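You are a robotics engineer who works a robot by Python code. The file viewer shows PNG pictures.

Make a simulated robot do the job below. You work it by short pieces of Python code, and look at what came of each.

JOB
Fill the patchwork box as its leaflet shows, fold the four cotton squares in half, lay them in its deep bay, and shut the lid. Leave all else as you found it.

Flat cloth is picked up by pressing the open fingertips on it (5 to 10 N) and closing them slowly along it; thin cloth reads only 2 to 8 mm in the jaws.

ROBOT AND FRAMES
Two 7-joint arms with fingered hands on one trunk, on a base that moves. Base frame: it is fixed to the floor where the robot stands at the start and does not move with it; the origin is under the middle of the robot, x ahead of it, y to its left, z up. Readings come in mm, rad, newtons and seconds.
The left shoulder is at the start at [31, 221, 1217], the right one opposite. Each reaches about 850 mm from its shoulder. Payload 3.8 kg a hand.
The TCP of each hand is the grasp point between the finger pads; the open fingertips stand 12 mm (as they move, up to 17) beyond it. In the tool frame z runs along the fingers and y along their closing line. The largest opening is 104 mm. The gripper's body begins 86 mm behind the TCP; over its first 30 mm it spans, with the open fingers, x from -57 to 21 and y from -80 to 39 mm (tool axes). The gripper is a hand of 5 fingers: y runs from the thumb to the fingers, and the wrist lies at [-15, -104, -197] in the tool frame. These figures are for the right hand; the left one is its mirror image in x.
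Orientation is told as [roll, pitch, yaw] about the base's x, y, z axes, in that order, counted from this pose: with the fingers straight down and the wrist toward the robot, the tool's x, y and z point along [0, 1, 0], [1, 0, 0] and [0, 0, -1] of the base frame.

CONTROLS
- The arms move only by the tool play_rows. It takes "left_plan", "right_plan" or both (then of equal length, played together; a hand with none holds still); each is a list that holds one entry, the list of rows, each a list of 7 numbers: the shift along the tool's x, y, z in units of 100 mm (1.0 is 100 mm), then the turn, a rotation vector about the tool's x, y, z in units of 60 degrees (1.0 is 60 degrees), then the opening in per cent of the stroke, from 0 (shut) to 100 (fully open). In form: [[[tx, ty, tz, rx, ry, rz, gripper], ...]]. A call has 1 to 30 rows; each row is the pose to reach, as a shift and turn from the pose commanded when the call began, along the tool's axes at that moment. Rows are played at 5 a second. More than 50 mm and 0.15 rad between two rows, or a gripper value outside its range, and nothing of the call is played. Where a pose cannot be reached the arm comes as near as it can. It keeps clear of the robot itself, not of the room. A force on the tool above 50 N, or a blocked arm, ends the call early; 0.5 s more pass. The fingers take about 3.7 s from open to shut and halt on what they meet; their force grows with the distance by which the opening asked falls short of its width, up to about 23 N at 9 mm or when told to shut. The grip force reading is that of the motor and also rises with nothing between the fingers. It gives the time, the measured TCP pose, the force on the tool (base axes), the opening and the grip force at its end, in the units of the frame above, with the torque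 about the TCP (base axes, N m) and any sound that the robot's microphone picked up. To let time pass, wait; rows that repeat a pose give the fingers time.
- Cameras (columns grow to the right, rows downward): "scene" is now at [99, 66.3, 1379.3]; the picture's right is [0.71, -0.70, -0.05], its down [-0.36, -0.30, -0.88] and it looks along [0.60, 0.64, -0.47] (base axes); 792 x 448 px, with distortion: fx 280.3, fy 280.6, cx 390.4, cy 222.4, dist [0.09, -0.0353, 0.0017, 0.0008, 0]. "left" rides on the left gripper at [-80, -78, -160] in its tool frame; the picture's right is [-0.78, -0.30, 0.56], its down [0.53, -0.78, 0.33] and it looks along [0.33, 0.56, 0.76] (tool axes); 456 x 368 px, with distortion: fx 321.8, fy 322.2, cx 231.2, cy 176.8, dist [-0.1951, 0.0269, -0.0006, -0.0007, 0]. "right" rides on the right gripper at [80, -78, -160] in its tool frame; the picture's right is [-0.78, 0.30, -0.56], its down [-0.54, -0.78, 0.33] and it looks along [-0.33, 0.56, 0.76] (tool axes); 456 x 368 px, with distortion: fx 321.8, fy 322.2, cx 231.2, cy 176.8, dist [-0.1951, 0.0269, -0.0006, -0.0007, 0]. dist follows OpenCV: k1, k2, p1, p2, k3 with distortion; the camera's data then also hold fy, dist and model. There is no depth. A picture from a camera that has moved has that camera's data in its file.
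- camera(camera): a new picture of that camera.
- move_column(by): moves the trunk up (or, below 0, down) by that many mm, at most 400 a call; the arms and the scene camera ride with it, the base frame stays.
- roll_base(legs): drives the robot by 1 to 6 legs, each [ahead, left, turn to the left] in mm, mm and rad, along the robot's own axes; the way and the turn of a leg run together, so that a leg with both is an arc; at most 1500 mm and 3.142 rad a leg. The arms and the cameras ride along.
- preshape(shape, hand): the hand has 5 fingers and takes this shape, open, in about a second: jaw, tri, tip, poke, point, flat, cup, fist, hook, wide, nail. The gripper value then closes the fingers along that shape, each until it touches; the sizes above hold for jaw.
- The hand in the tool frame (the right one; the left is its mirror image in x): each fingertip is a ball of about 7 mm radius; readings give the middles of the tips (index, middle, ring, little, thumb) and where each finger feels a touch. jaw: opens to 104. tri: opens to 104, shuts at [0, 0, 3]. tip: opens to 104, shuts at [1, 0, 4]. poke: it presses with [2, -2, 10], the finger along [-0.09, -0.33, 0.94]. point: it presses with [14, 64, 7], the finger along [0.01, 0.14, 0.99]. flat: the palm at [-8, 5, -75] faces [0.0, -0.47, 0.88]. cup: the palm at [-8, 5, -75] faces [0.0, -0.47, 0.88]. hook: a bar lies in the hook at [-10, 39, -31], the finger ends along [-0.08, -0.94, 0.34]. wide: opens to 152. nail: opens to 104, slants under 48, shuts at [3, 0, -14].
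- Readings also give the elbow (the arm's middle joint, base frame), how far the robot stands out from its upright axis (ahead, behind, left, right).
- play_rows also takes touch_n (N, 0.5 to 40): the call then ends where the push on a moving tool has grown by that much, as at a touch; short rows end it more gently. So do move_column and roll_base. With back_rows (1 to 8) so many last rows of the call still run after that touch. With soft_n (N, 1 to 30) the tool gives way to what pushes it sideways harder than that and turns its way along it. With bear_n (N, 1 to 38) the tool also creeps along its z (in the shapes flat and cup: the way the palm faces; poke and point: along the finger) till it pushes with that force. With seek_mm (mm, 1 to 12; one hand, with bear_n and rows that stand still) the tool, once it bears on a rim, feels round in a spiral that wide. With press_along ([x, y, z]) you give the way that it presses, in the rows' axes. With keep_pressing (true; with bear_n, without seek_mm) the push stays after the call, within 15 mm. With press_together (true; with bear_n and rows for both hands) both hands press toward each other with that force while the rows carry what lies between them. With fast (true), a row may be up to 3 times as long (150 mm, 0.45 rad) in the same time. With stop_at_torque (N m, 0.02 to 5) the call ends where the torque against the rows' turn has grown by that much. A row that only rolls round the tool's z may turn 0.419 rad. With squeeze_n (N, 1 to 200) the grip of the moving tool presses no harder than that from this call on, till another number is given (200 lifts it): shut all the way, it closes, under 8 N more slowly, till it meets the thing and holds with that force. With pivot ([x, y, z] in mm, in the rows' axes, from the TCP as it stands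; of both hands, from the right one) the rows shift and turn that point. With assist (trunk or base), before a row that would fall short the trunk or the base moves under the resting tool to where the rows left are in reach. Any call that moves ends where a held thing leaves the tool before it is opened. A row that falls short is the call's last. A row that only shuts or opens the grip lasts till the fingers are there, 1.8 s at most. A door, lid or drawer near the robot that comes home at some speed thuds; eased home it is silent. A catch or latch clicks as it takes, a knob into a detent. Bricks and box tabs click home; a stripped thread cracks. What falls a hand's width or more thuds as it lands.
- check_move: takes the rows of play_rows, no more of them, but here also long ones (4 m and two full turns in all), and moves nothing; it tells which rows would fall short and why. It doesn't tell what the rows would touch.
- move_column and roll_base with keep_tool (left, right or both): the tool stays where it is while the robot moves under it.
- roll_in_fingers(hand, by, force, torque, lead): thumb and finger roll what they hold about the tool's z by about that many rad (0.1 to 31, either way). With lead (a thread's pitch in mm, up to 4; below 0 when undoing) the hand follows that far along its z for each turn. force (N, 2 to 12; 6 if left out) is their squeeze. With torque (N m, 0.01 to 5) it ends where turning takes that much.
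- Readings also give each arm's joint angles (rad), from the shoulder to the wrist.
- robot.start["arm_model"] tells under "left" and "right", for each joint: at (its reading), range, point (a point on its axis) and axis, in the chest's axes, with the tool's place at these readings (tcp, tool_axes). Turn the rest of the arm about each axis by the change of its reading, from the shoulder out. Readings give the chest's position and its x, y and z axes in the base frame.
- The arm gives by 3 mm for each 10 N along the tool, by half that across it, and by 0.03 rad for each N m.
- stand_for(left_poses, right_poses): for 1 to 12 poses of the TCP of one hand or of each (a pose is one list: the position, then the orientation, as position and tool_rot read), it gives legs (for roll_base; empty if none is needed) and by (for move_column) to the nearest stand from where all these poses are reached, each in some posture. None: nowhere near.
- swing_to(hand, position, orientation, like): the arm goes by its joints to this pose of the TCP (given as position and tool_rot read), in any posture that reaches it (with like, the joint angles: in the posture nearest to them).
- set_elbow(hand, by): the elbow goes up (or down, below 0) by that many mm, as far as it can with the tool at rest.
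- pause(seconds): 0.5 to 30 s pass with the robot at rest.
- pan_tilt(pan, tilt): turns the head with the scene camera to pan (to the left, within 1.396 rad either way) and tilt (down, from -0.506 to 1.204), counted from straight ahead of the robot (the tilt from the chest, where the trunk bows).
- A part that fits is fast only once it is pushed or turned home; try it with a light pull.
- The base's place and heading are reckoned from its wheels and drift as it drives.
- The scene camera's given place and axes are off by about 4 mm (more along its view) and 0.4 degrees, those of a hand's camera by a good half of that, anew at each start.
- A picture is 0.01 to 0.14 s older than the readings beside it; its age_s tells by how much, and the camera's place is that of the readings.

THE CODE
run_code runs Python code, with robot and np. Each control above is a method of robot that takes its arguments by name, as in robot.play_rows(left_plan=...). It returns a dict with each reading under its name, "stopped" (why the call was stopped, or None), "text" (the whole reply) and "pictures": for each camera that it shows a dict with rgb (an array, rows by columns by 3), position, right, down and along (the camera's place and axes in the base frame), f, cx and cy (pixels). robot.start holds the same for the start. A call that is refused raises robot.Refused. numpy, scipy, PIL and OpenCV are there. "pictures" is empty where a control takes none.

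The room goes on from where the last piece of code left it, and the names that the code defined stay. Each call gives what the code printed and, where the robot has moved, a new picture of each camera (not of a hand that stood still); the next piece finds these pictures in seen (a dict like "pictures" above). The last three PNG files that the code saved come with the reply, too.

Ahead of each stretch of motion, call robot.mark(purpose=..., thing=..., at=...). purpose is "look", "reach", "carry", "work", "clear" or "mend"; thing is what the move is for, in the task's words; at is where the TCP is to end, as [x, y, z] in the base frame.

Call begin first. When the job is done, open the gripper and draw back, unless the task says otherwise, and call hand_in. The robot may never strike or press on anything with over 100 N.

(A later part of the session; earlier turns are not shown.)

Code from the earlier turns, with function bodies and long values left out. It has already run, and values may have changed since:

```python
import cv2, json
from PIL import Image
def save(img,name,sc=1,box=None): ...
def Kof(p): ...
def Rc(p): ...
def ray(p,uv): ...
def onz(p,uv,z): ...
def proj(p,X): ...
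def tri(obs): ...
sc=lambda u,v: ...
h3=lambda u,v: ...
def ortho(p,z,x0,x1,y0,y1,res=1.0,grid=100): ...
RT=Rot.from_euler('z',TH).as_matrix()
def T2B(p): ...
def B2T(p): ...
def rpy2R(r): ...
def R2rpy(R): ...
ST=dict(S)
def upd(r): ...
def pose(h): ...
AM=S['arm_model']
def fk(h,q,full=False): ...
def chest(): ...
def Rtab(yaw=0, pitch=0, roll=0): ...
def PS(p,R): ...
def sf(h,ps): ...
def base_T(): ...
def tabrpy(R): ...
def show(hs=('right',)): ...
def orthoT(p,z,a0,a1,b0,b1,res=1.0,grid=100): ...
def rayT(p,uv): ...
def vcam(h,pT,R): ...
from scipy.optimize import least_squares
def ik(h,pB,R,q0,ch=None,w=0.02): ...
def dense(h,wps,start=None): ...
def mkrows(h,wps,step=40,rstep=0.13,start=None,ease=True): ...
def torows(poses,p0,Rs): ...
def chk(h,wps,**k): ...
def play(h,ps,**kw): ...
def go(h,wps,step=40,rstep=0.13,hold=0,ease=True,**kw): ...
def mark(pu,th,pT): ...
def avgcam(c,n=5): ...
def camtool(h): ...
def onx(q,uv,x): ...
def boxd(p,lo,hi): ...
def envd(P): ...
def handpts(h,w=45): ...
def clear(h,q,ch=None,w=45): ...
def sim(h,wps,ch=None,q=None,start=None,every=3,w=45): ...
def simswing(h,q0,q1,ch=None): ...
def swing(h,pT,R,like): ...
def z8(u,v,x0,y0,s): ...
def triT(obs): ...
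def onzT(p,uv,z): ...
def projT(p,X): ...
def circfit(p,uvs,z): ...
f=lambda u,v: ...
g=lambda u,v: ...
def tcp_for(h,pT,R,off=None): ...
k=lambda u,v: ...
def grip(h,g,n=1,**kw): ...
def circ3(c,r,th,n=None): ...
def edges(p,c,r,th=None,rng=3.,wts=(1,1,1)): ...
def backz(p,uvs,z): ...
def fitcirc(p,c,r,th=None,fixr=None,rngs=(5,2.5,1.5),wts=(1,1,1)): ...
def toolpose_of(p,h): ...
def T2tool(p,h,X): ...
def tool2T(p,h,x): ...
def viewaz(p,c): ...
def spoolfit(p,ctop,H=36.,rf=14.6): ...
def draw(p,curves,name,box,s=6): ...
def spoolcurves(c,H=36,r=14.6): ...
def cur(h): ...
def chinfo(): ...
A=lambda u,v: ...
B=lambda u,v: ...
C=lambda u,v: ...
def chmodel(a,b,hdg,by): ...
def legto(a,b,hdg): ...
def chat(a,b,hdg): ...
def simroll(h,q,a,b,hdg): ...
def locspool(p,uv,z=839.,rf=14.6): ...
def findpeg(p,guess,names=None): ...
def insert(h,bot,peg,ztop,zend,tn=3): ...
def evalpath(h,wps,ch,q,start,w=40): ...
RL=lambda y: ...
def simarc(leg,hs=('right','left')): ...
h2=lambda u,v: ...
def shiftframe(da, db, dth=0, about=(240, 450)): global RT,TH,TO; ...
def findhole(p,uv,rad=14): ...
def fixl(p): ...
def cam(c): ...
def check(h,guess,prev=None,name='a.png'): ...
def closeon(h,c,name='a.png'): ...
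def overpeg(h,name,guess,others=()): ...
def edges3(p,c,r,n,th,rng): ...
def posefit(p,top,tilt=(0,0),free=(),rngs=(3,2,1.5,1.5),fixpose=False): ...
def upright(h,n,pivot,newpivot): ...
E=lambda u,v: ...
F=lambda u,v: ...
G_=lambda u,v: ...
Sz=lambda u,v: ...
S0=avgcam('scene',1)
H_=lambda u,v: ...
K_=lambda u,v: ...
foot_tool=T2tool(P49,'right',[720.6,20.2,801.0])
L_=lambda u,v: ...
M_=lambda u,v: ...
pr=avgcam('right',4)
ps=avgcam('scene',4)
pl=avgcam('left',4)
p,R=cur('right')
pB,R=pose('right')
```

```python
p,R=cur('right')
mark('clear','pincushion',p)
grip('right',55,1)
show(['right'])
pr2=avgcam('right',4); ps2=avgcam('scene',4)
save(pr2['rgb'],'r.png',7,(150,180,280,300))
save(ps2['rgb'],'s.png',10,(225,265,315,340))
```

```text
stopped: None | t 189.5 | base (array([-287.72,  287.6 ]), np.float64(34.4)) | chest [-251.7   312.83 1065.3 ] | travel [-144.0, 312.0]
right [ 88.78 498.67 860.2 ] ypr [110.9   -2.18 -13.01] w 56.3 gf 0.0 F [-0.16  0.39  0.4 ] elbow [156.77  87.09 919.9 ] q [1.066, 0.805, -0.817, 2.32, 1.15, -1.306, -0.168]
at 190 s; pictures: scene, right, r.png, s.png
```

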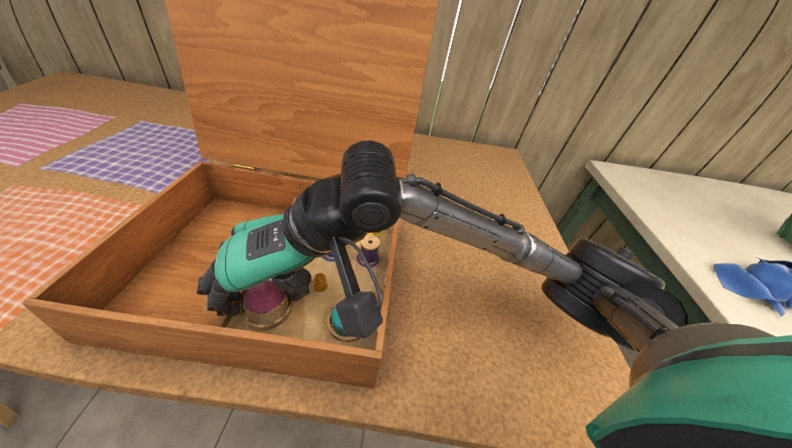

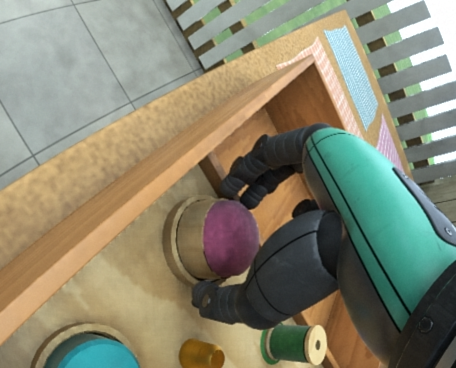

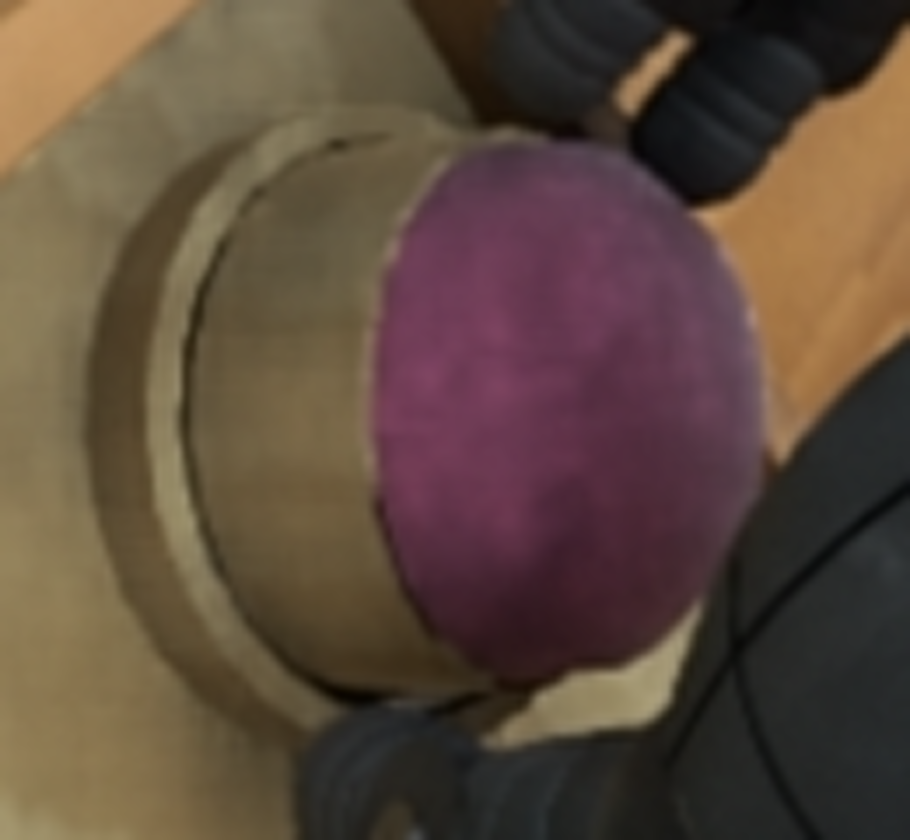

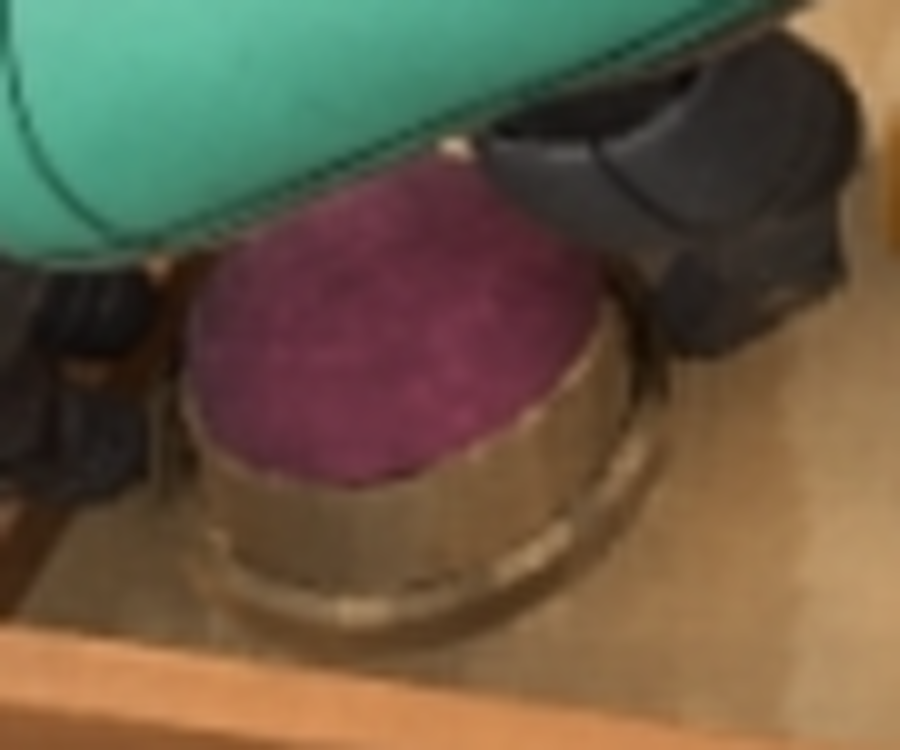

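```python
def fit3(obs,r,c0,n0=(0,0),fixn=False):
    th=np.linspace(0,2*np.pi,720)
    def res(x):
        n=[x[3],x[4],1] if not fixn else None
        C=circ3(x[:3],r,th,n); out=[]
        for p,uvs in obs:
            U=projT(p,C)
            for uv in uvs:
                d=np.linalg.norm(U-uv,axis=1); i=d.argmin(); t=U[(i+1)%720]-U[i-1]; t/=np.linalg.norm(t)+1e-9
                out.append(np.cross(np.r_[t,0],np.r_[uv-U[i],0])[2])
        return np.r_[out,0.01*x[3],0.01*x[4]]
    s=least_squares(res,np.r_[c0,n0],diff_step=None,x_scale=[1,1,1,.05,.05]); return s.x,np.abs(s.fun).mean()
Z=lambda L:[np.array(z8(u,v,150,180,7)) for u,v in L]
ring=Z([(390,133),(340,141),(262,173),(213,260),(188,350),(181,430),(194,520),(233,620),(288,677),(345,707)])
aft=Z([(445,150),(408,200),(383,255),(370,320),(365,400),(369,470),(383,540),(408,605),(443,650),(490,685)])
bef=Z([(430,153),(383,200),(348,265),(331,340),(326,410),(336,490),(368,570),(408,630)])
print(fit3([(pr2,ring)],25.4,[90,499,844.5],fixn=True), fit3([(pr2,ring)],25.4,[90,499,844.5]))
for L,pp in ((aft,pr2),(bef,pr)):
    print(fit3([(pp,L)],24.5,[90,499,860],fixn=True), fit3([(pp,L)],24.5,[90,499,860]))
```

```text
(array([ 85.55, 492.73, 853.72,   0.  ,   0.  ]), np.float64(0.4206341785618742)) (array([ 86.36, 495.74, 846.87,   0.14,   0.05]), np.float64(0.255837250635307))
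(array([ 85.71, 490.68, 875.6 ,   0.  ,   0.  ]), np.float64(0.37763969989283047)) (array([ 90.18, 500.62, 858.28,   0.21,   0.12]), np.float64(0.0948241914272273))
(array([ 89.94, 498.45, 862.12,   0.  ,   0.  ]), np.float64(0.12361884802859806)) (array([ 90.6 , 500.95, 859.6 ,   0.04,  -0.04]), np.float64(0.06554345395991637))
at 190 s; pictures: none, as the robot has not moved
```

```python
Zs=lambda L:[np.array(z8(u,v,225,265,10)) for u,v in L]
aft_s=Zs([(185,385),(200,425),(240,463),(300,484),(360,488),(430,472),(500,432),(560,380),(595,325),(608,290)])
bef_s=Zs([(203,425),(235,468),(290,495),(350,504),(420,495),(490,462),(550,415),(595,360),(615,325)])
for L,pp in ((aft_s,ps2),(bef_s,ps)):
    print(fit3([(pp,L)],24.5,[90,499,860],fixn=True), fit3([(pp,L)],24.5,[90,499,860]))
print(B2T(pr2['position']),B2T(ps2['position']))
pr3=avgcam('right',10)
im=pr3['rgb'][185:295,155:270].astype('f4'); im=np.clip((im-20)*1.7,0,255).astype('u1'); save(im,'r.png',8)
ps3=avgcam('scene',10)
im=ps3['rgb'][275:338,232:302].astype('f4'); im=np.clip((im-20)*1.6,0,255).astype('u1'); save(im,'s.png',13)
```

```text
(array([ 94.17, 506.04, 861.68,   0.  ,   0.  ]), np.float64(0.16004376305899554)) (array([ 86.66, 499.42, 878.54,  -0.15,   0.07]), np.float64(0.06088607411148572))
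(array([ 92.64, 504.26, 861.12,   0.  ,   0.  ]), np.float64(0.1810675134205837)) (array([ 72.01, 487.05, 905.37,  -0.3 ,   0.13]), np.float64(0.05792372559511399))
[ 11.48 380.8  995.2 ] [-104.51  359.64 1193.2 ]
at 190 s; pictures: r.png, s.png
```

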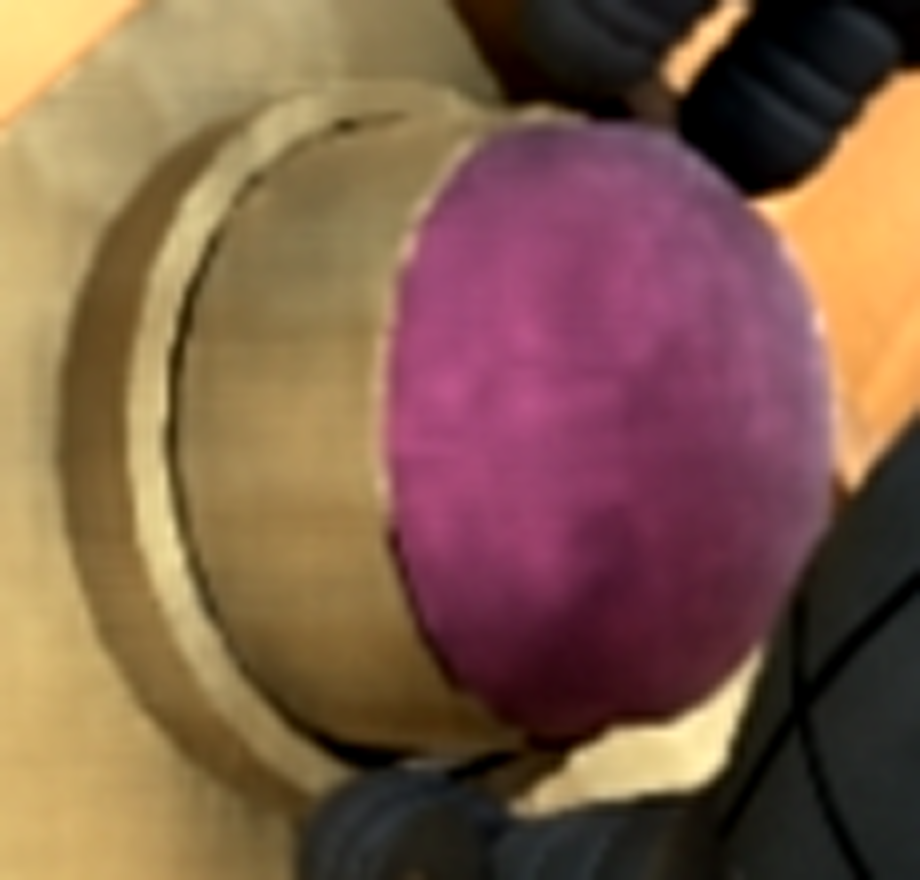

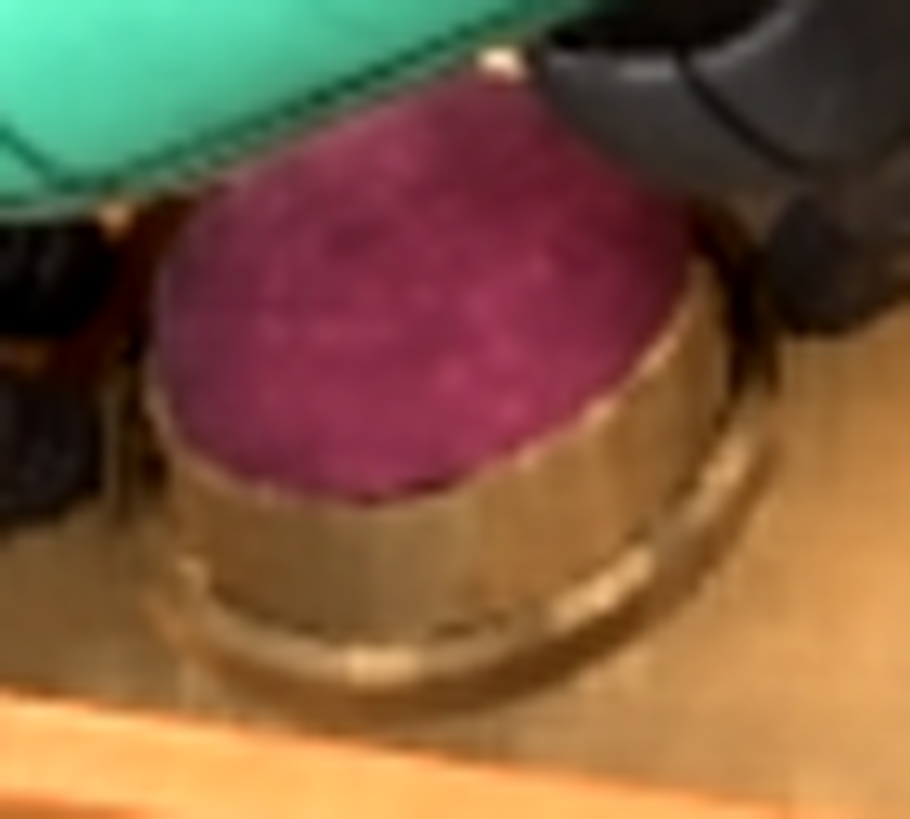

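```python
Z2=lambda L:[np.array(z8(u,v,155,185,8)) for u,v in L]
ot=Z2([(430,88),(370,80),(310,88),(250,120),(200,170),(160,240),(135,320),(126,400),(130,490),(150,580),(185,665),(235,740),(290,790)])
ob=Z2([(210,130),(150,170),(105,230),(75,310),(60,400),(60,490),(78,580),(110,660),(155,730),(215,785)])
for z in (844.5,846,848):
    print(z,circfit(pr3,ot,z))
for z in (836,838,840):
    print(z,circfit(pr3,ob,z))
print(fit3([(pr3,ot)],29,[90,499,845]),fit3([(pr3,ob)],29,[90,499,838]))
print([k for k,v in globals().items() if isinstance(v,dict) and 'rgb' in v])
```

```text
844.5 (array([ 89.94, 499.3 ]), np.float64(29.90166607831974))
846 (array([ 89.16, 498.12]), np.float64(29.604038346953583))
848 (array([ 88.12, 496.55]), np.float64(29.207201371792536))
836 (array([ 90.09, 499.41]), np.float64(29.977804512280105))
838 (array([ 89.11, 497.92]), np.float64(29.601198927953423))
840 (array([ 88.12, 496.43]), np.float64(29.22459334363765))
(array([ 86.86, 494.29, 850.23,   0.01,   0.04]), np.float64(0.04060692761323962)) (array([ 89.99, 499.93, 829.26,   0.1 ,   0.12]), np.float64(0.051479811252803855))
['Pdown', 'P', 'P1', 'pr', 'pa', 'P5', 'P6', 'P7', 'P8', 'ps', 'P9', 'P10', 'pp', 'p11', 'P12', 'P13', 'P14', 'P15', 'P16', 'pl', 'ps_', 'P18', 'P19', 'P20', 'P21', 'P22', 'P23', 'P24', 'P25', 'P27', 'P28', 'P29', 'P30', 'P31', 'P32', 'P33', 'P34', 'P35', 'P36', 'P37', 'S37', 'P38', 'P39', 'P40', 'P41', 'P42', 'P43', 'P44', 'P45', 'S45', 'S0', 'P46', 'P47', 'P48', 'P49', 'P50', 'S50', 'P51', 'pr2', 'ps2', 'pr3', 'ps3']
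at 190 s; pictures: none, as the robot has not moved
```

```python
ims=[]
for k in ('P45','P46','P47','P48','P49','P50'):
    im=globals()[k]['rgb']; ims.append(cv2.resize(im,(456,368))); print(k,im.shape,B2T(globals()[k]['position']))
Image.fromarray(np.vstack([np.hstack(ims[:3]),np.hstack(ims[3:])])).save('m.png')
```

```text
P45 (368, 456, 3) [  87.37  280.37 1041.9 ]
P46 (368, 456, 3) [  85.96  279.34 1016.3 ]
P47 (368, 456, 3) [ 572.45  136.06 1040.9 ]
P48 (368, 456, 3) [609.13 110.39 953.7 ]
P49 (368, 456, 3) [610.07 109.01 955.4 ]
P50 (368, 456, 3) [  14.74  378.23 1024.3 ]
at 190 s; pictures: m.png
```

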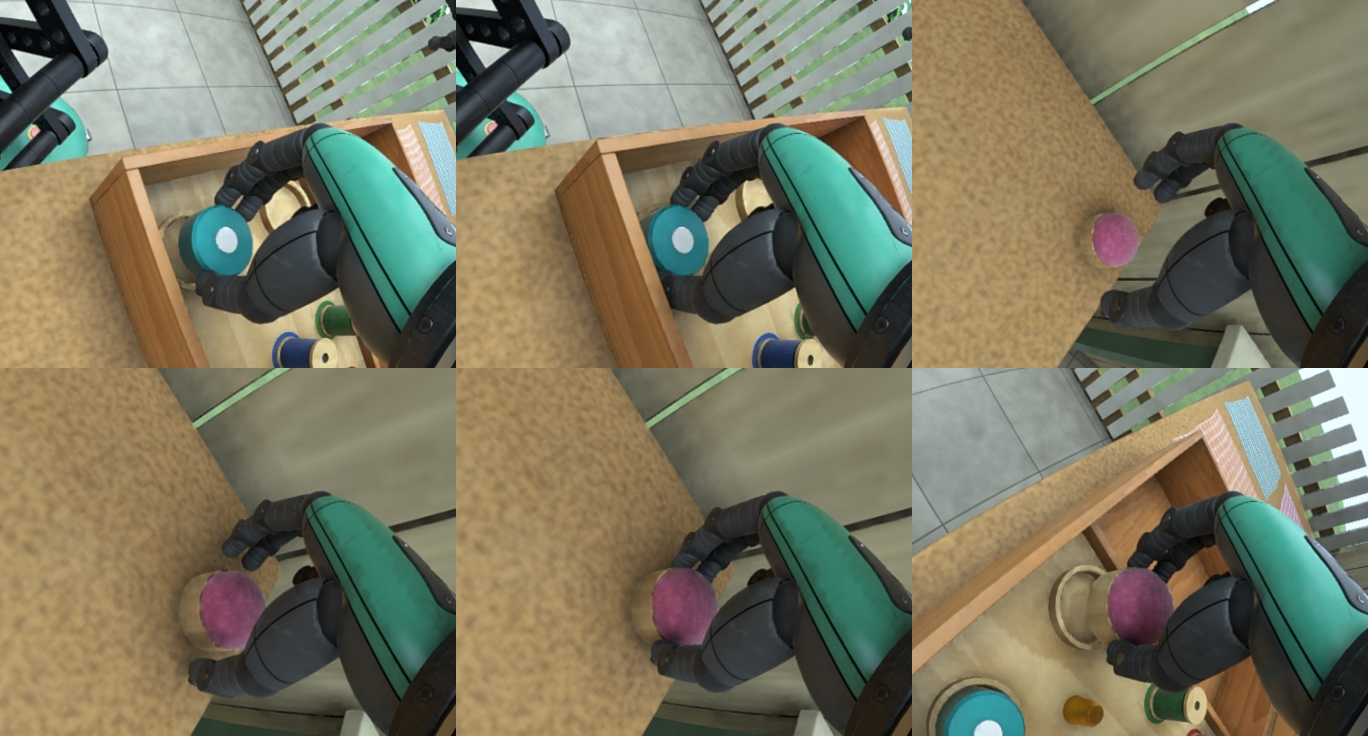

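```python
p,R=cur('right')
p1=p+np.array([0.8,0.9,-1.5]); p2=p+np.array([2.3,2.5,-2.5])
mark('mend','pincushion',p2)
play('right',[(T2B(p1),R,44),(T2B(p1),R,0),(T2B(p1),R,0)],squeeze_n=6)
show(['right']); print(ST.get('right_touch'))
pa=avgcam('right',3); save(pa['rgb'],'r0.png',7,(150,180,280,300))
play('right',[(T2B((p1+p2)/2),R,0),(T2B(p2),R,0)],touch_n=4)
show(['right'])
pb=avgcam('right',3); save(pb['rgb'],'r.png',7,(150,180,280,300))
```

```text
stopped: None | t 191.5 | base (array([-287.72,  287.6 ]), np.float64(34.4)) | chest [-251.66  312.92 1065.3 ] | travel [-144.0, 312.0]
right [ 89.28 499.33 858.3 ] ypr [110.9   -2.18 -13.12] w 42.8 gf 5.8 F [0.93 1.67 0.8 ] elbow [156.58  87.16 919.  ] q [1.063, 0.803, -0.819, 2.318, 1.147, -1.302, -0.171]
[[8.4, 23.2, 4.0], [-6.8, 24.3, 3.5], None, None, [2.4, -24.0, 2.8]]
stopped: None | t 192.4 | base (array([-287.72,  287.6 ]), np.float64(34.4)) | chest [-251.7   312.83 1065.3 ] | travel [-144.0, 312.0]
right [ 90.5  500.66 857.7 ] ypr [110.9   -2.18 -13.01] w 42.6 gf 6.2 F [0.16 0.37 0.4 ] elbow [156.98  88.08 919.  ] q [1.065, 0.799, -0.82, 2.311, 1.147, -1.302, -0.175]
at 192 s; pictures: scene, right, r0.png, r.png
```

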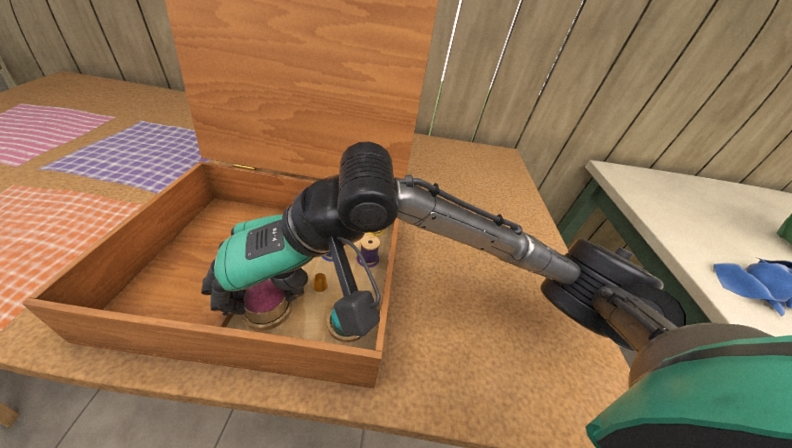

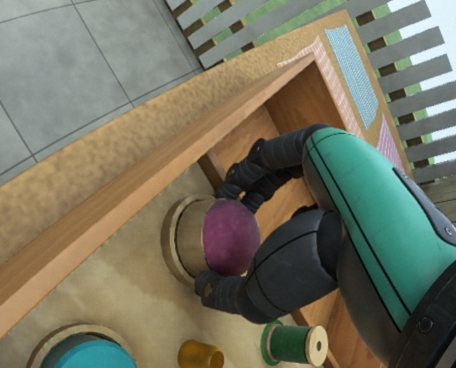

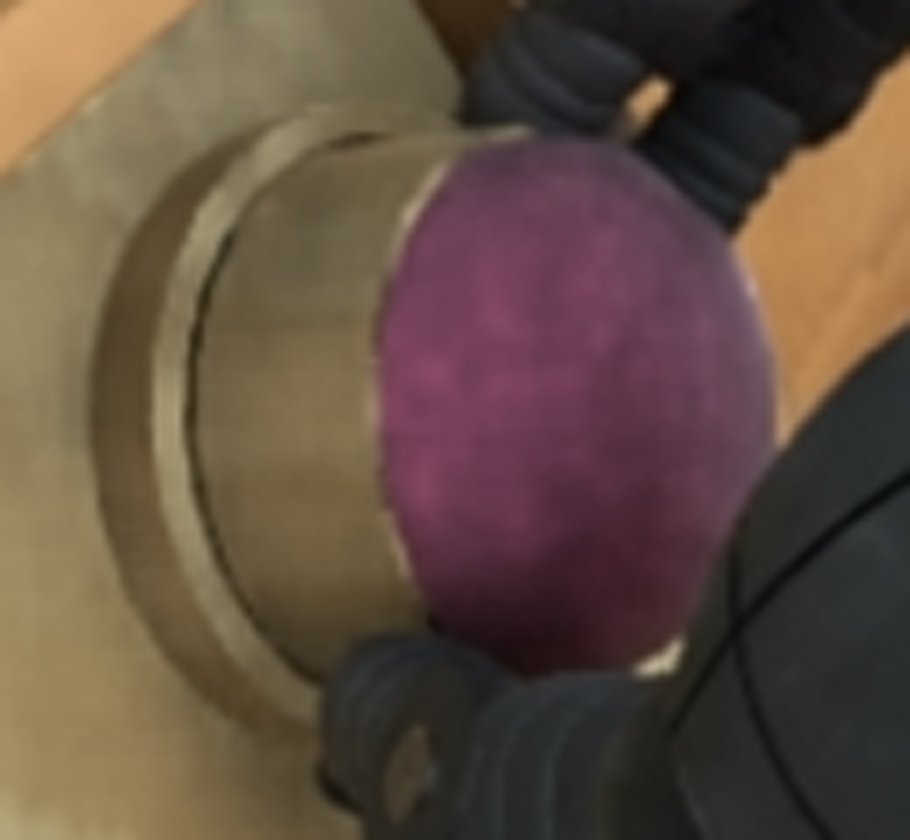

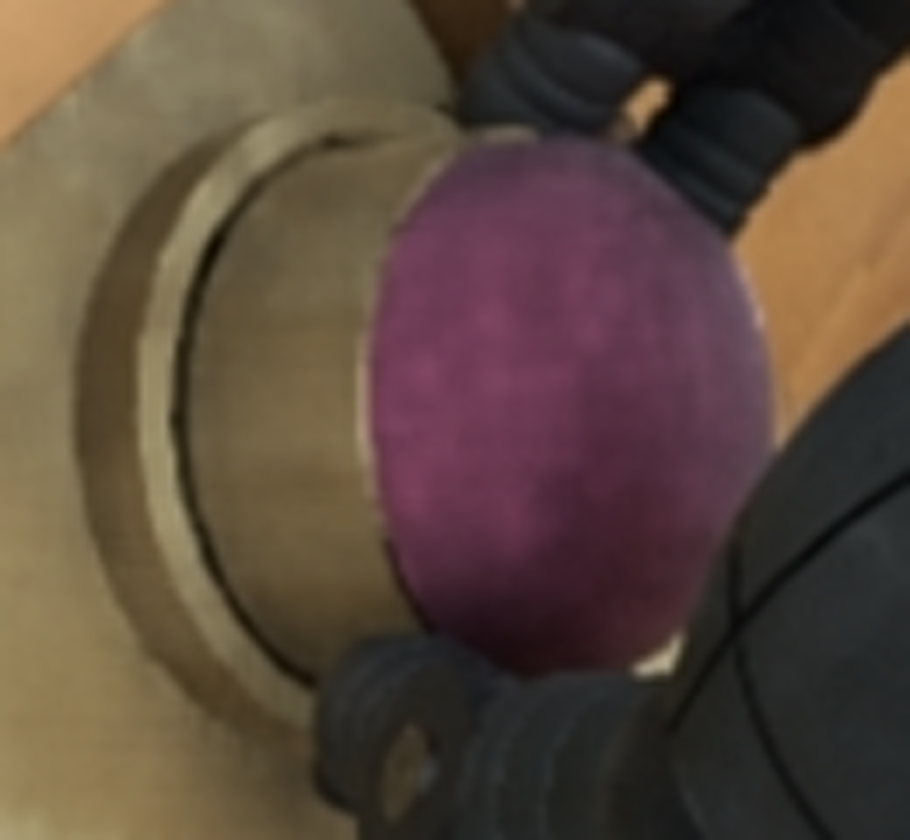

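```python
p,R=cur('right')
mark('clear','pincushion',p+np.array([0,0,2.]))
play('right',[(T2B(p+np.array([0,0,0.])),R,52)])
show(['right'])
pb=avgcam('right',3); save(pb['rgb'],'r.png',7,(150,180,280,300))
```

```text
stopped: None | t 193.9 | base (array([-287.72,  287.6 ]), np.float64(34.4)) | chest [-251.7   312.83 1065.3 ] | travel [-144.0, 312.0]
right [ 90.51 500.43 857.6 ] ypr [110.9   -2.18 -13.01] w 53.5 gf 0.1 F [-0.01  0.22  0.1 ] elbow [156.68  87.13 918.8 ] q [1.065, 0.801, -0.82, 2.311, 1.147, -1.3, -0.175]
at 194 s; pictures: scene, right, r.png
```

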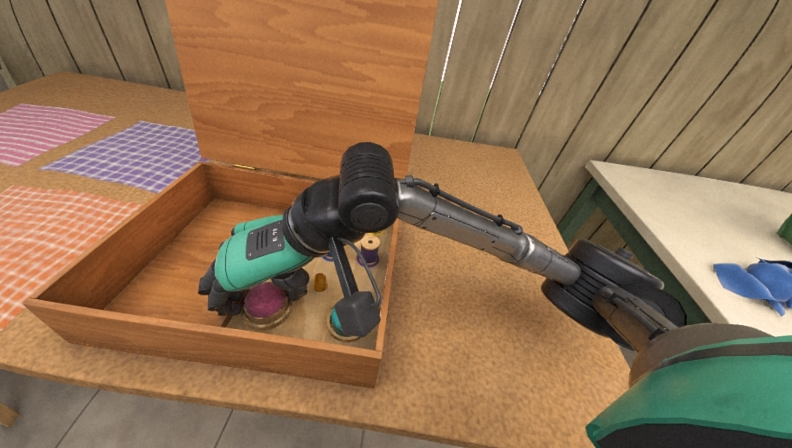

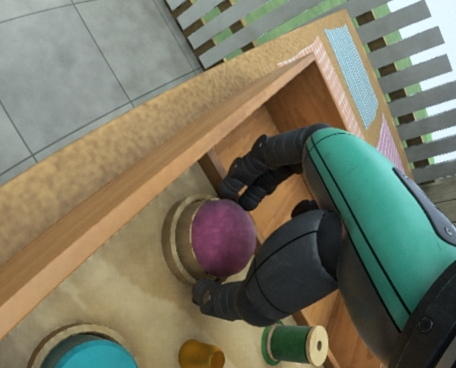

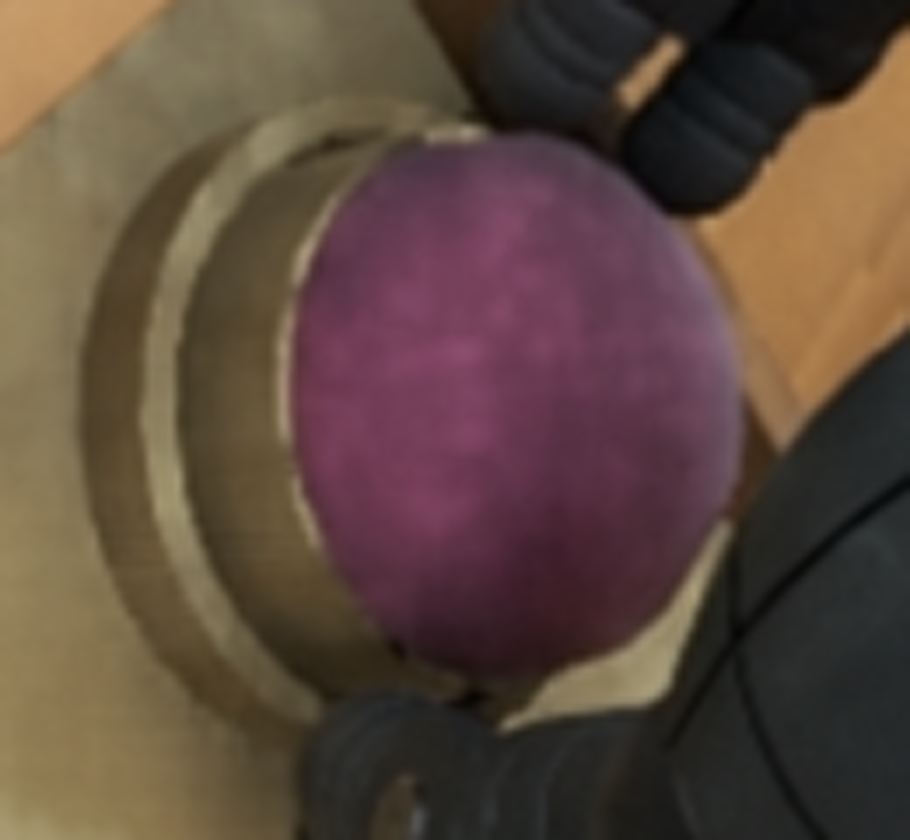

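```python
L=Z([(380,152),(335,195),(298,260),(283,330),(281,400),(290,480),(318,555),(360,615),(400,655)])
print(fit3([(pb,L)],24.5,[90,499,855],fixn=True), fit3([(pb,L)],24.5,[90,499,855]))
print(robot.start['text'][:3000])
```

```text
(array([ 90.58, 500.91, 853.73,   0.  ,   0.  ]), np.float64(0.10705377595420681)) (array([ 91.07, 501.87, 851.94,   0.02,   0.01]), np.float64(0.10856746021075024))
clock: 0.0
left_position: [388.6, 447.5, 1207.9]
left_tool_rot: [0.003, 0.003, -0.005]
left_wrist_force: [0.0, 0.0, 0.0]
left_wrist_torque: [0.0, 0.0, 0.0]
left_gripper_width: 103.6
left_finger_force: 0.0
left_shape: jaw
left_fingertips: [[-6.4, 58.2, 2.7], [10.7, 58.9, 4.1], [28.8, 60.2, 0.1], [43.2, 57.2, -18.5], [0.2, -58.7, 1.9]]
left_joint angles: [0.257, 1.311, 0.606, 1.953, 1.401, -1.777, 0.225]
left_elbow: [66.1, 507.8, 1163.8]
right_position: [492.7, 34.9, 1235.0]
right_tool_rot: [0.0, 0.011, 0.0]
right_wrist_force: [0.0, 0.0, 0.0]
right_wrist_torque: [0.0, 0.0, 0.0]
right_gripper_width: 103.7
right_finger_force: 0.1
right_shape: jaw
right_fingertips: [[6.6, 57.7, 3.2], [-11.4, 59.3, 3.4], [-28.0, 59.0, 0.3], [-43.4, 56.9, -19.4], [-0.2, -59.2, 2.1]]
right_joint angles: [1.997, 0.29, -1.349, 1.557, -1.845, 1.702, -1.922]
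right_elbow: [299.1, -277.1, 1323.1]
trunk travel left (down, up): [-291.0, 165.0]
robot x, y, heading: [1.8, -0.9, 0.003]
stands out: [570.0, 320.0, 570.0, 350.0]
chest position: [-8.6, 0.2, 1219.9]
chest axes: [[0.9973, 0.0, -0.0732], [0.0, 1.0, -0.0001], [0.0732, 0.0001, 0.9973]]
head pan, tilt: [0.789, 0.438]
at 194 s; pictures: none, as the robot has not moved
```

```python
for h in ('right','left'): print(h,np.round(AM[h]['range'],2).tolist())
print(np.round(AM['right']['point'],0))
print(chinfo())
def manyik(h,pT,R,ch,n=40,seed=0):
    rng=np.random.default_rng(seed); rg=np.array(AM[h]['range']); out=[]
    for i in range(n):
        q0=rng.uniform(rg[:,0],rg[:,1]); q,e,er,el,wr=ik(h,T2B(pT),R,q0,ch)
        if e<1 and er<.01: out.append((q,el))
    return out
ch=chat(-220,900,20)
for h,pT,y in (('right',[247,925,805],90),('left',[67,925,805],-90),('right',[530,925,805],90),('left',[350,925,805],-90)):
    q,e,er,el,wr=ik(h,T2B(pT),Rtab(y),ST[h+'_joint angles'],ch); print(h,pT,round(e,1),round(er,3),q,el,clear(h,q,ch))
```

```text
right [[-1.15, 2.97], [-0.4, 2.57], [-2.57, 2.57], [0.03, 2.51], [-2.86, 2.86], [-2.01, 2.01], [-3.0, 3.0]]
left [[-1.15, 2.97], [-0.4, 2.57], [-2.57, 2.57], [0.03, 2.51], [-2.86, 2.86], [-2.01, 2.01], [-3.0, 3.0]]
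[[  40. -152.    0.]
 [  40. -221.    0.]
 [ 116. -246.   35.]
 [ 299. -277.  125.]
 [ 343. -188.  171.]
 [ 382.   20.  242.]
 [ 418.   20.  201.]]
(array([  43.98,    0.5 , 1065.3 ]), array([ 0.  ,  0.25, -0.  ]), [-144.0, 312.0])
right [247, 925, 805] 0.0 0.0 [ 0.88  1.05 -0.69  2.15  1.45 -1.19 -0.38] [122.15 529.26 938.77] ((21, 'box'), (-6, 'table', 0))
left [67, 925, 805] 22.1 0.04 [-1.12  2.54  1.23  2.32  1.74 -0.63 -0.35] [ -28.37 1357.24 1095.36] ((120, 'table'), (0, 'table', 2))
right [530, 925, 805] 0.1 0.0 [ 1.65  0.28 -0.81  0.24  1.47 -1.42 -1.38] [ 221.56  761.69 1025.15] ((17, 'lid'), (-6, 'table', 0))
left [350, 925, 805] 142.2 0.261 [-1.12  2.54  1.24  1.81  2.23 -0.64 -1.04] [ -28.34 1357.16 1095.68] ((138, 'table'), (24, 'table', 2))
at 194 s; pictures: none, as the robot has not moved
```

```python
np.set_printoptions(linewidth=200)
for hdg,a0,b0 in ((0,-230,925),(15,-220,850),(-15,-220,1000)):
  ch=chat(a0,b0,hdg); print('---',hdg)
  for h,pT,y in (('right',[247,925,805],90),('left',[67,925,805],-90),('right',[530,925,805],90),('left',[350,925,805],-90)):
    q0=[0.9,1.0,-0.7,2.1,1.4,-1.2,-0.4] if h=='right' else [0.9,1.0,-0.7,2.1,1.4,-1.2,-0.4]
    q,e,er,el,wr=ik(h,T2B(pT),Rtab(y),q0,ch); print(h,pT,round(e,1),round(er,3),q,el,clear(h,q,ch))
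print(np.round(AM['left']['axis'],2),np.round(AM['right']['axis'],2),AM['left']['at'],AM['right']['at'])
for h in ('left','right'):
    q=[0.9,1.0,-0.7,2.1,1.4,-1.2,-0.4]; t,R,P,A=fk(h,q,True); print(h,t,P[3],R.round(2))
```

```text
--- 0
right [247, 925, 805] 0.0 0.0 [ 1.14  0.53 -0.9   1.81  1.38 -1.38 -0.56] [ 66.4  575.33 901.97] ((-46, 'box'), (-6, 'table', 1))
left [67, 925, 805] 0.0 0.0 [ 0.91  0.75 -0.95  2.47  1.18 -1.34 -0.15] [   7.79 1327.78  884.33] ((12, 'table'), (-6, 'table', 1))
right [530, 925, 805] 74.5 0.062 [ 1.7  -0.14 -0.88  0.1   1.45 -1.35 -1.44] [ 140.31  743.09 1017.07] ((28, 'lid'), (-7, 'table', 0))
left [350, 925, 805] 0.1 0.0 [ 1.3   0.34 -0.9   1.31  1.43 -1.41 -0.83] [ 107.43 1221.46  929.66] ((58, 'table'), (-6, 'table', 0))
--- 15
right [247, 925, 805] 0.0 0.0 [ 1.04  0.72 -0.83  2.    1.3  -1.3  -0.33] [134.5  533.37 903.7 ] ((13, 'box'), (-6, 'table', 1))
left [67, 925, 805] 0.0 0.0 [ 0.96  0.7  -0.96  2.37  1.36 -1.39 -0.43] [ -78.11 1291.76  884.07] ((43, 'table'), (-6, 'table', 1))
right [530, 925, 805] 26.6 0.022 [ 1.7   0.04 -0.83  0.1   1.45 -1.34 -1.37] [ 200.87  719.88 1018.94] ((6, 'lid'), (-7, 'table', 0))
left [350, 925, 805] 0.0 0.0 [ 1.4   0.1  -0.97  1.04  1.48 -1.47 -1.06] [  66.82 1159.06  950.05] ((78, 'table'), (-6, 'table', 0))
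--- -15
right [247, 925, 805] 0.0 0.0 [ 1.21  0.36 -0.97  1.64  1.46 -1.45 -0.77] [ 13.7  626.07 907.5 ] ((-45, 'box'), (-6, 'table', 1))
left [67, 925, 805] 14.6 0.033 [ 0.56  0.47 -0.7   2.48  0.85 -1.65 -0.08] [  47.76 1276.5   806.3 ] ((-66, 'table'), (-7, 'table', 0))
right [530, 925, 805] 109.8 0.098 [ 1.67 -0.3  -0.91  0.14  1.44 -1.36 -1.51] [  91.98  774.42 1011.13] ((46, 'lid'), (-9, 'table', 3))
left [350, 925, 805] 0.0 0.0 [ 1.18  0.59 -0.82  1.58  1.38 -1.34 -0.59] [ 163.09 1275.47  917.86] ((46, 'table'), (-6, 'table', 1))
[[ 0.   -1.   -0.  ]
 [ 0.97  0.    0.25]
 [-0.07 -0.97  0.25]
 [ 0.75 -0.21 -0.62]
 [-0.58  0.22 -0.78]
 [-0.17 -0.97 -0.15]
 [-0.66  0.    0.75]] [[ 0.   -1.   -0.  ]
 [ 0.41  0.   -0.91]
 [ 0.87 -0.29  0.4 ]
 [-0.46 -0.21  0.86]
 [ 0.17  0.93  0.32]
 [-0.71  0.34 -0.61]
 [ 0.65  0.   -0.76]] [0.25604, 1.31109, 0.60563, 1.95215, 1.40115, -1.77692, 0.2255] [1.99753, 0.2892, -1.34862, 1.55701, -1.84464, 1.70152, -1.92231]
left [ 476.83  133.98 -148.69] [190.1  456.36 -89.96] [[ 0.9   0.33  0.29]
 [ 0.35 -0.94  0.01]
 [ 0.27  0.09 -0.96]]
right [ 476.77 -134.2  -148.9 ] [ 190.02 -456.63  -90.15] [[-0.9   0.33  0.29]
 [ 0.35  0.94 -0.01]
 [-0.27  0.09 -0.96]]
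at 194 s; pictures: none, as the robot has not moved
```

```python
print(B2T(S0['position']), S0['rgb'].shape)
im=orthoT(S0,801,-50,700,650,1550,1.0); save(im,'o.png',1)
save(S0['rgb'],'s.png',2)
```

```text
[ -70.46  337.48 1191.7 ] (448, 792, 3)
at 194 s; pictures: o.png, s.png
```

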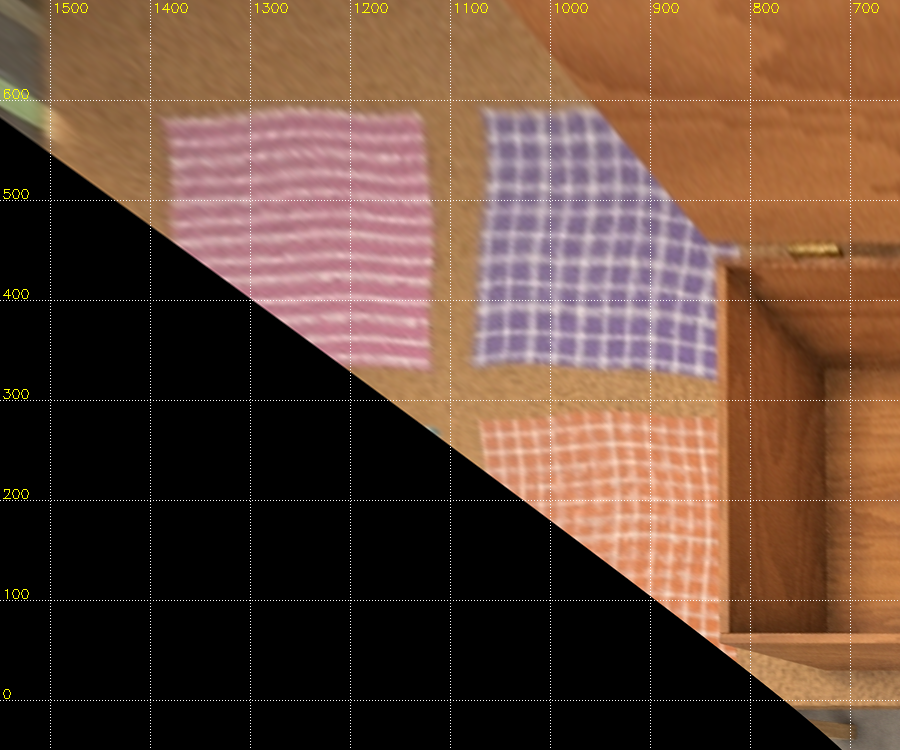

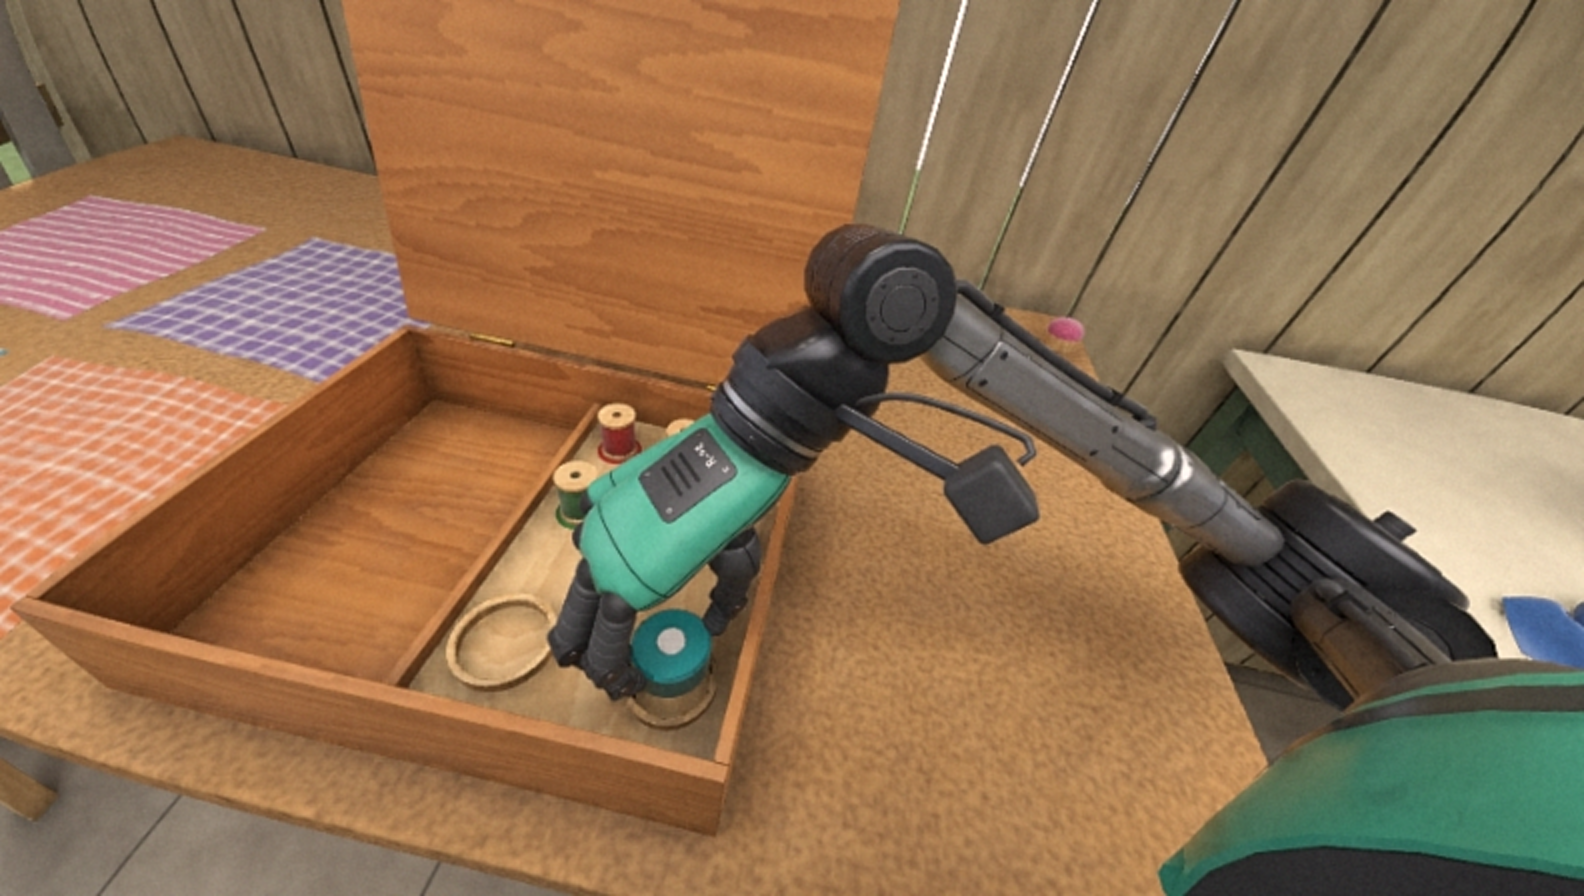

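```python
def sh_wr(h,pT,ch,lean=0):
    s=1 if h=='left' else -1
    sh=B2T(ch[0]+ch[1]@np.array([40,221*s,0.])); R=RT.T@Rtab(-90*s)
    w=np.array(pT)+R@np.array([15*s,-104,-197.])
    return sh,w
def dist(h,pT,ch): 
    sh,w=sh_wr(h,pT,ch); return np.linalg.norm(w-sh)
def tasks(far,pts,d=88):
    near='left' if far=='right' else 'right'
    return [(far,[a+d,b,z]) for a,b,z in pts]+[(near,[a-d,b,z]) for a,b,z in pts]
def search(far,pts,bys=(-148,-100,-60),bmax=1163):
    out=[]
    for by in bys:
      for hdg in range(-45,46,5):
        for a0 in (-185,-215,-250,-290):
          for b0 in range(700,1400,25):
            if np.hypot(a0-50,b0-1420)<350: continue
            ch=chmodel(a0,b0,hdg,by); D=[dist(h,p,ch) for h,p in tasks(far,pts)]
            out.append((min(min(D)-235,612-max(D)),by,hdg,a0,b0,round(min(D)),round(max(D))))
    out.sort(reverse=True)
    for by in bys:
        for o in [o for o in out if o[1]==by][:3]: print(np.round(o).tolist())
print('col1 left-far'); search('left',[(157,925,803),(157,925,950),(157,810,820),(440,925,803),(440,925,950),(160,1082,930),(160,960,820)])
print('col2 right-far'); search('right',[(160,1222,803),(160,1222,950),(160,1110,820),(448,1222,803),(448,1222,950)])
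print('col2 left-far'); search('left',[(160,1222,803),(160,1222,950),(160,1110,820),(448,1222,803),(448,1222,950)])
```

```text
col1 left-far
[29.0, -148.0, -25.0, -185.0, 1000.0, 290.0, 583.0]
[28.0, -148.0, -25.0, -185.0, 975.0, 292.0, 584.0]
[28.0, -148.0, -20.0, -185.0, 900.0, 273.0, 584.0]
[12.0, -100.0, -25.0, -185.0, 975.0, 298.0, 600.0]
[11.0, -100.0, -25.0, -185.0, 1000.0, 296.0, 601.0]
[10.0, -100.0, -20.0, -185.0, 900.0, 299.0, 602.0]
[-8.0, -60.0, -25.0, -185.0, 975.0, 310.0, 620.0]
[-10.0, -60.0, -20.0, -185.0, 875.0, 322.0, 622.0]
[-12.0, -60.0, -25.0, -185.0, 1000.0, 308.0, 624.0]
col2 right-far
[23.0, -148.0, 25.0, -185.0, 1150.0, 281.0, 589.0]
[16.0, -148.0, 25.0, -185.0, 1125.0, 285.0, 596.0]
[9.0, -148.0, 25.0, -185.0, 1100.0, 290.0, 603.0]
[5.0, -100.0, 25.0, -185.0, 1150.0, 308.0, 607.0]
[-2.0, -100.0, 25.0, -185.0, 1125.0, 307.0, 614.0]
[-9.0, -100.0, 30.0, -185.0, 1100.0, 300.0, 621.0]
[-18.0, -60.0, 25.0, -185.0, 1150.0, 319.0, 630.0]
[-24.0, -60.0, 25.0, -185.0, 1125.0, 317.0, 636.0]
[-29.0, -60.0, 30.0, -185.0, 1100.0, 328.0, 641.0]
col2 left-far
[10.0, -148.0, -20.0, -185.0, 1150.0, 288.0, 602.0]
[6.0, -148.0, -15.0, -185.0, 1125.0, 278.0, 606.0]
[6.0, -148.0, -15.0, -185.0, 1150.0, 268.0, 606.0]
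[-4.0, -100.0, -20.0, -185.0, 1150.0, 312.0, 616.0]
[-12.0, -100.0, -15.0, -185.0, 1125.0, 302.0, 624.0]
[-12.0, -100.0, -15.0, -185.0, 1150.0, 293.0, 624.0]
[-24.0, -60.0, -20.0, -185.0, 1150.0, 323.0, 636.0]
[-32.0, -60.0, -20.0, -185.0, 1125.0, 323.0, 644.0]
[-33.0, -60.0, -15.0, -185.0, 1125.0, 328.0, 645.0]
at 194 s; pictures: none, as the robot has not moved
```

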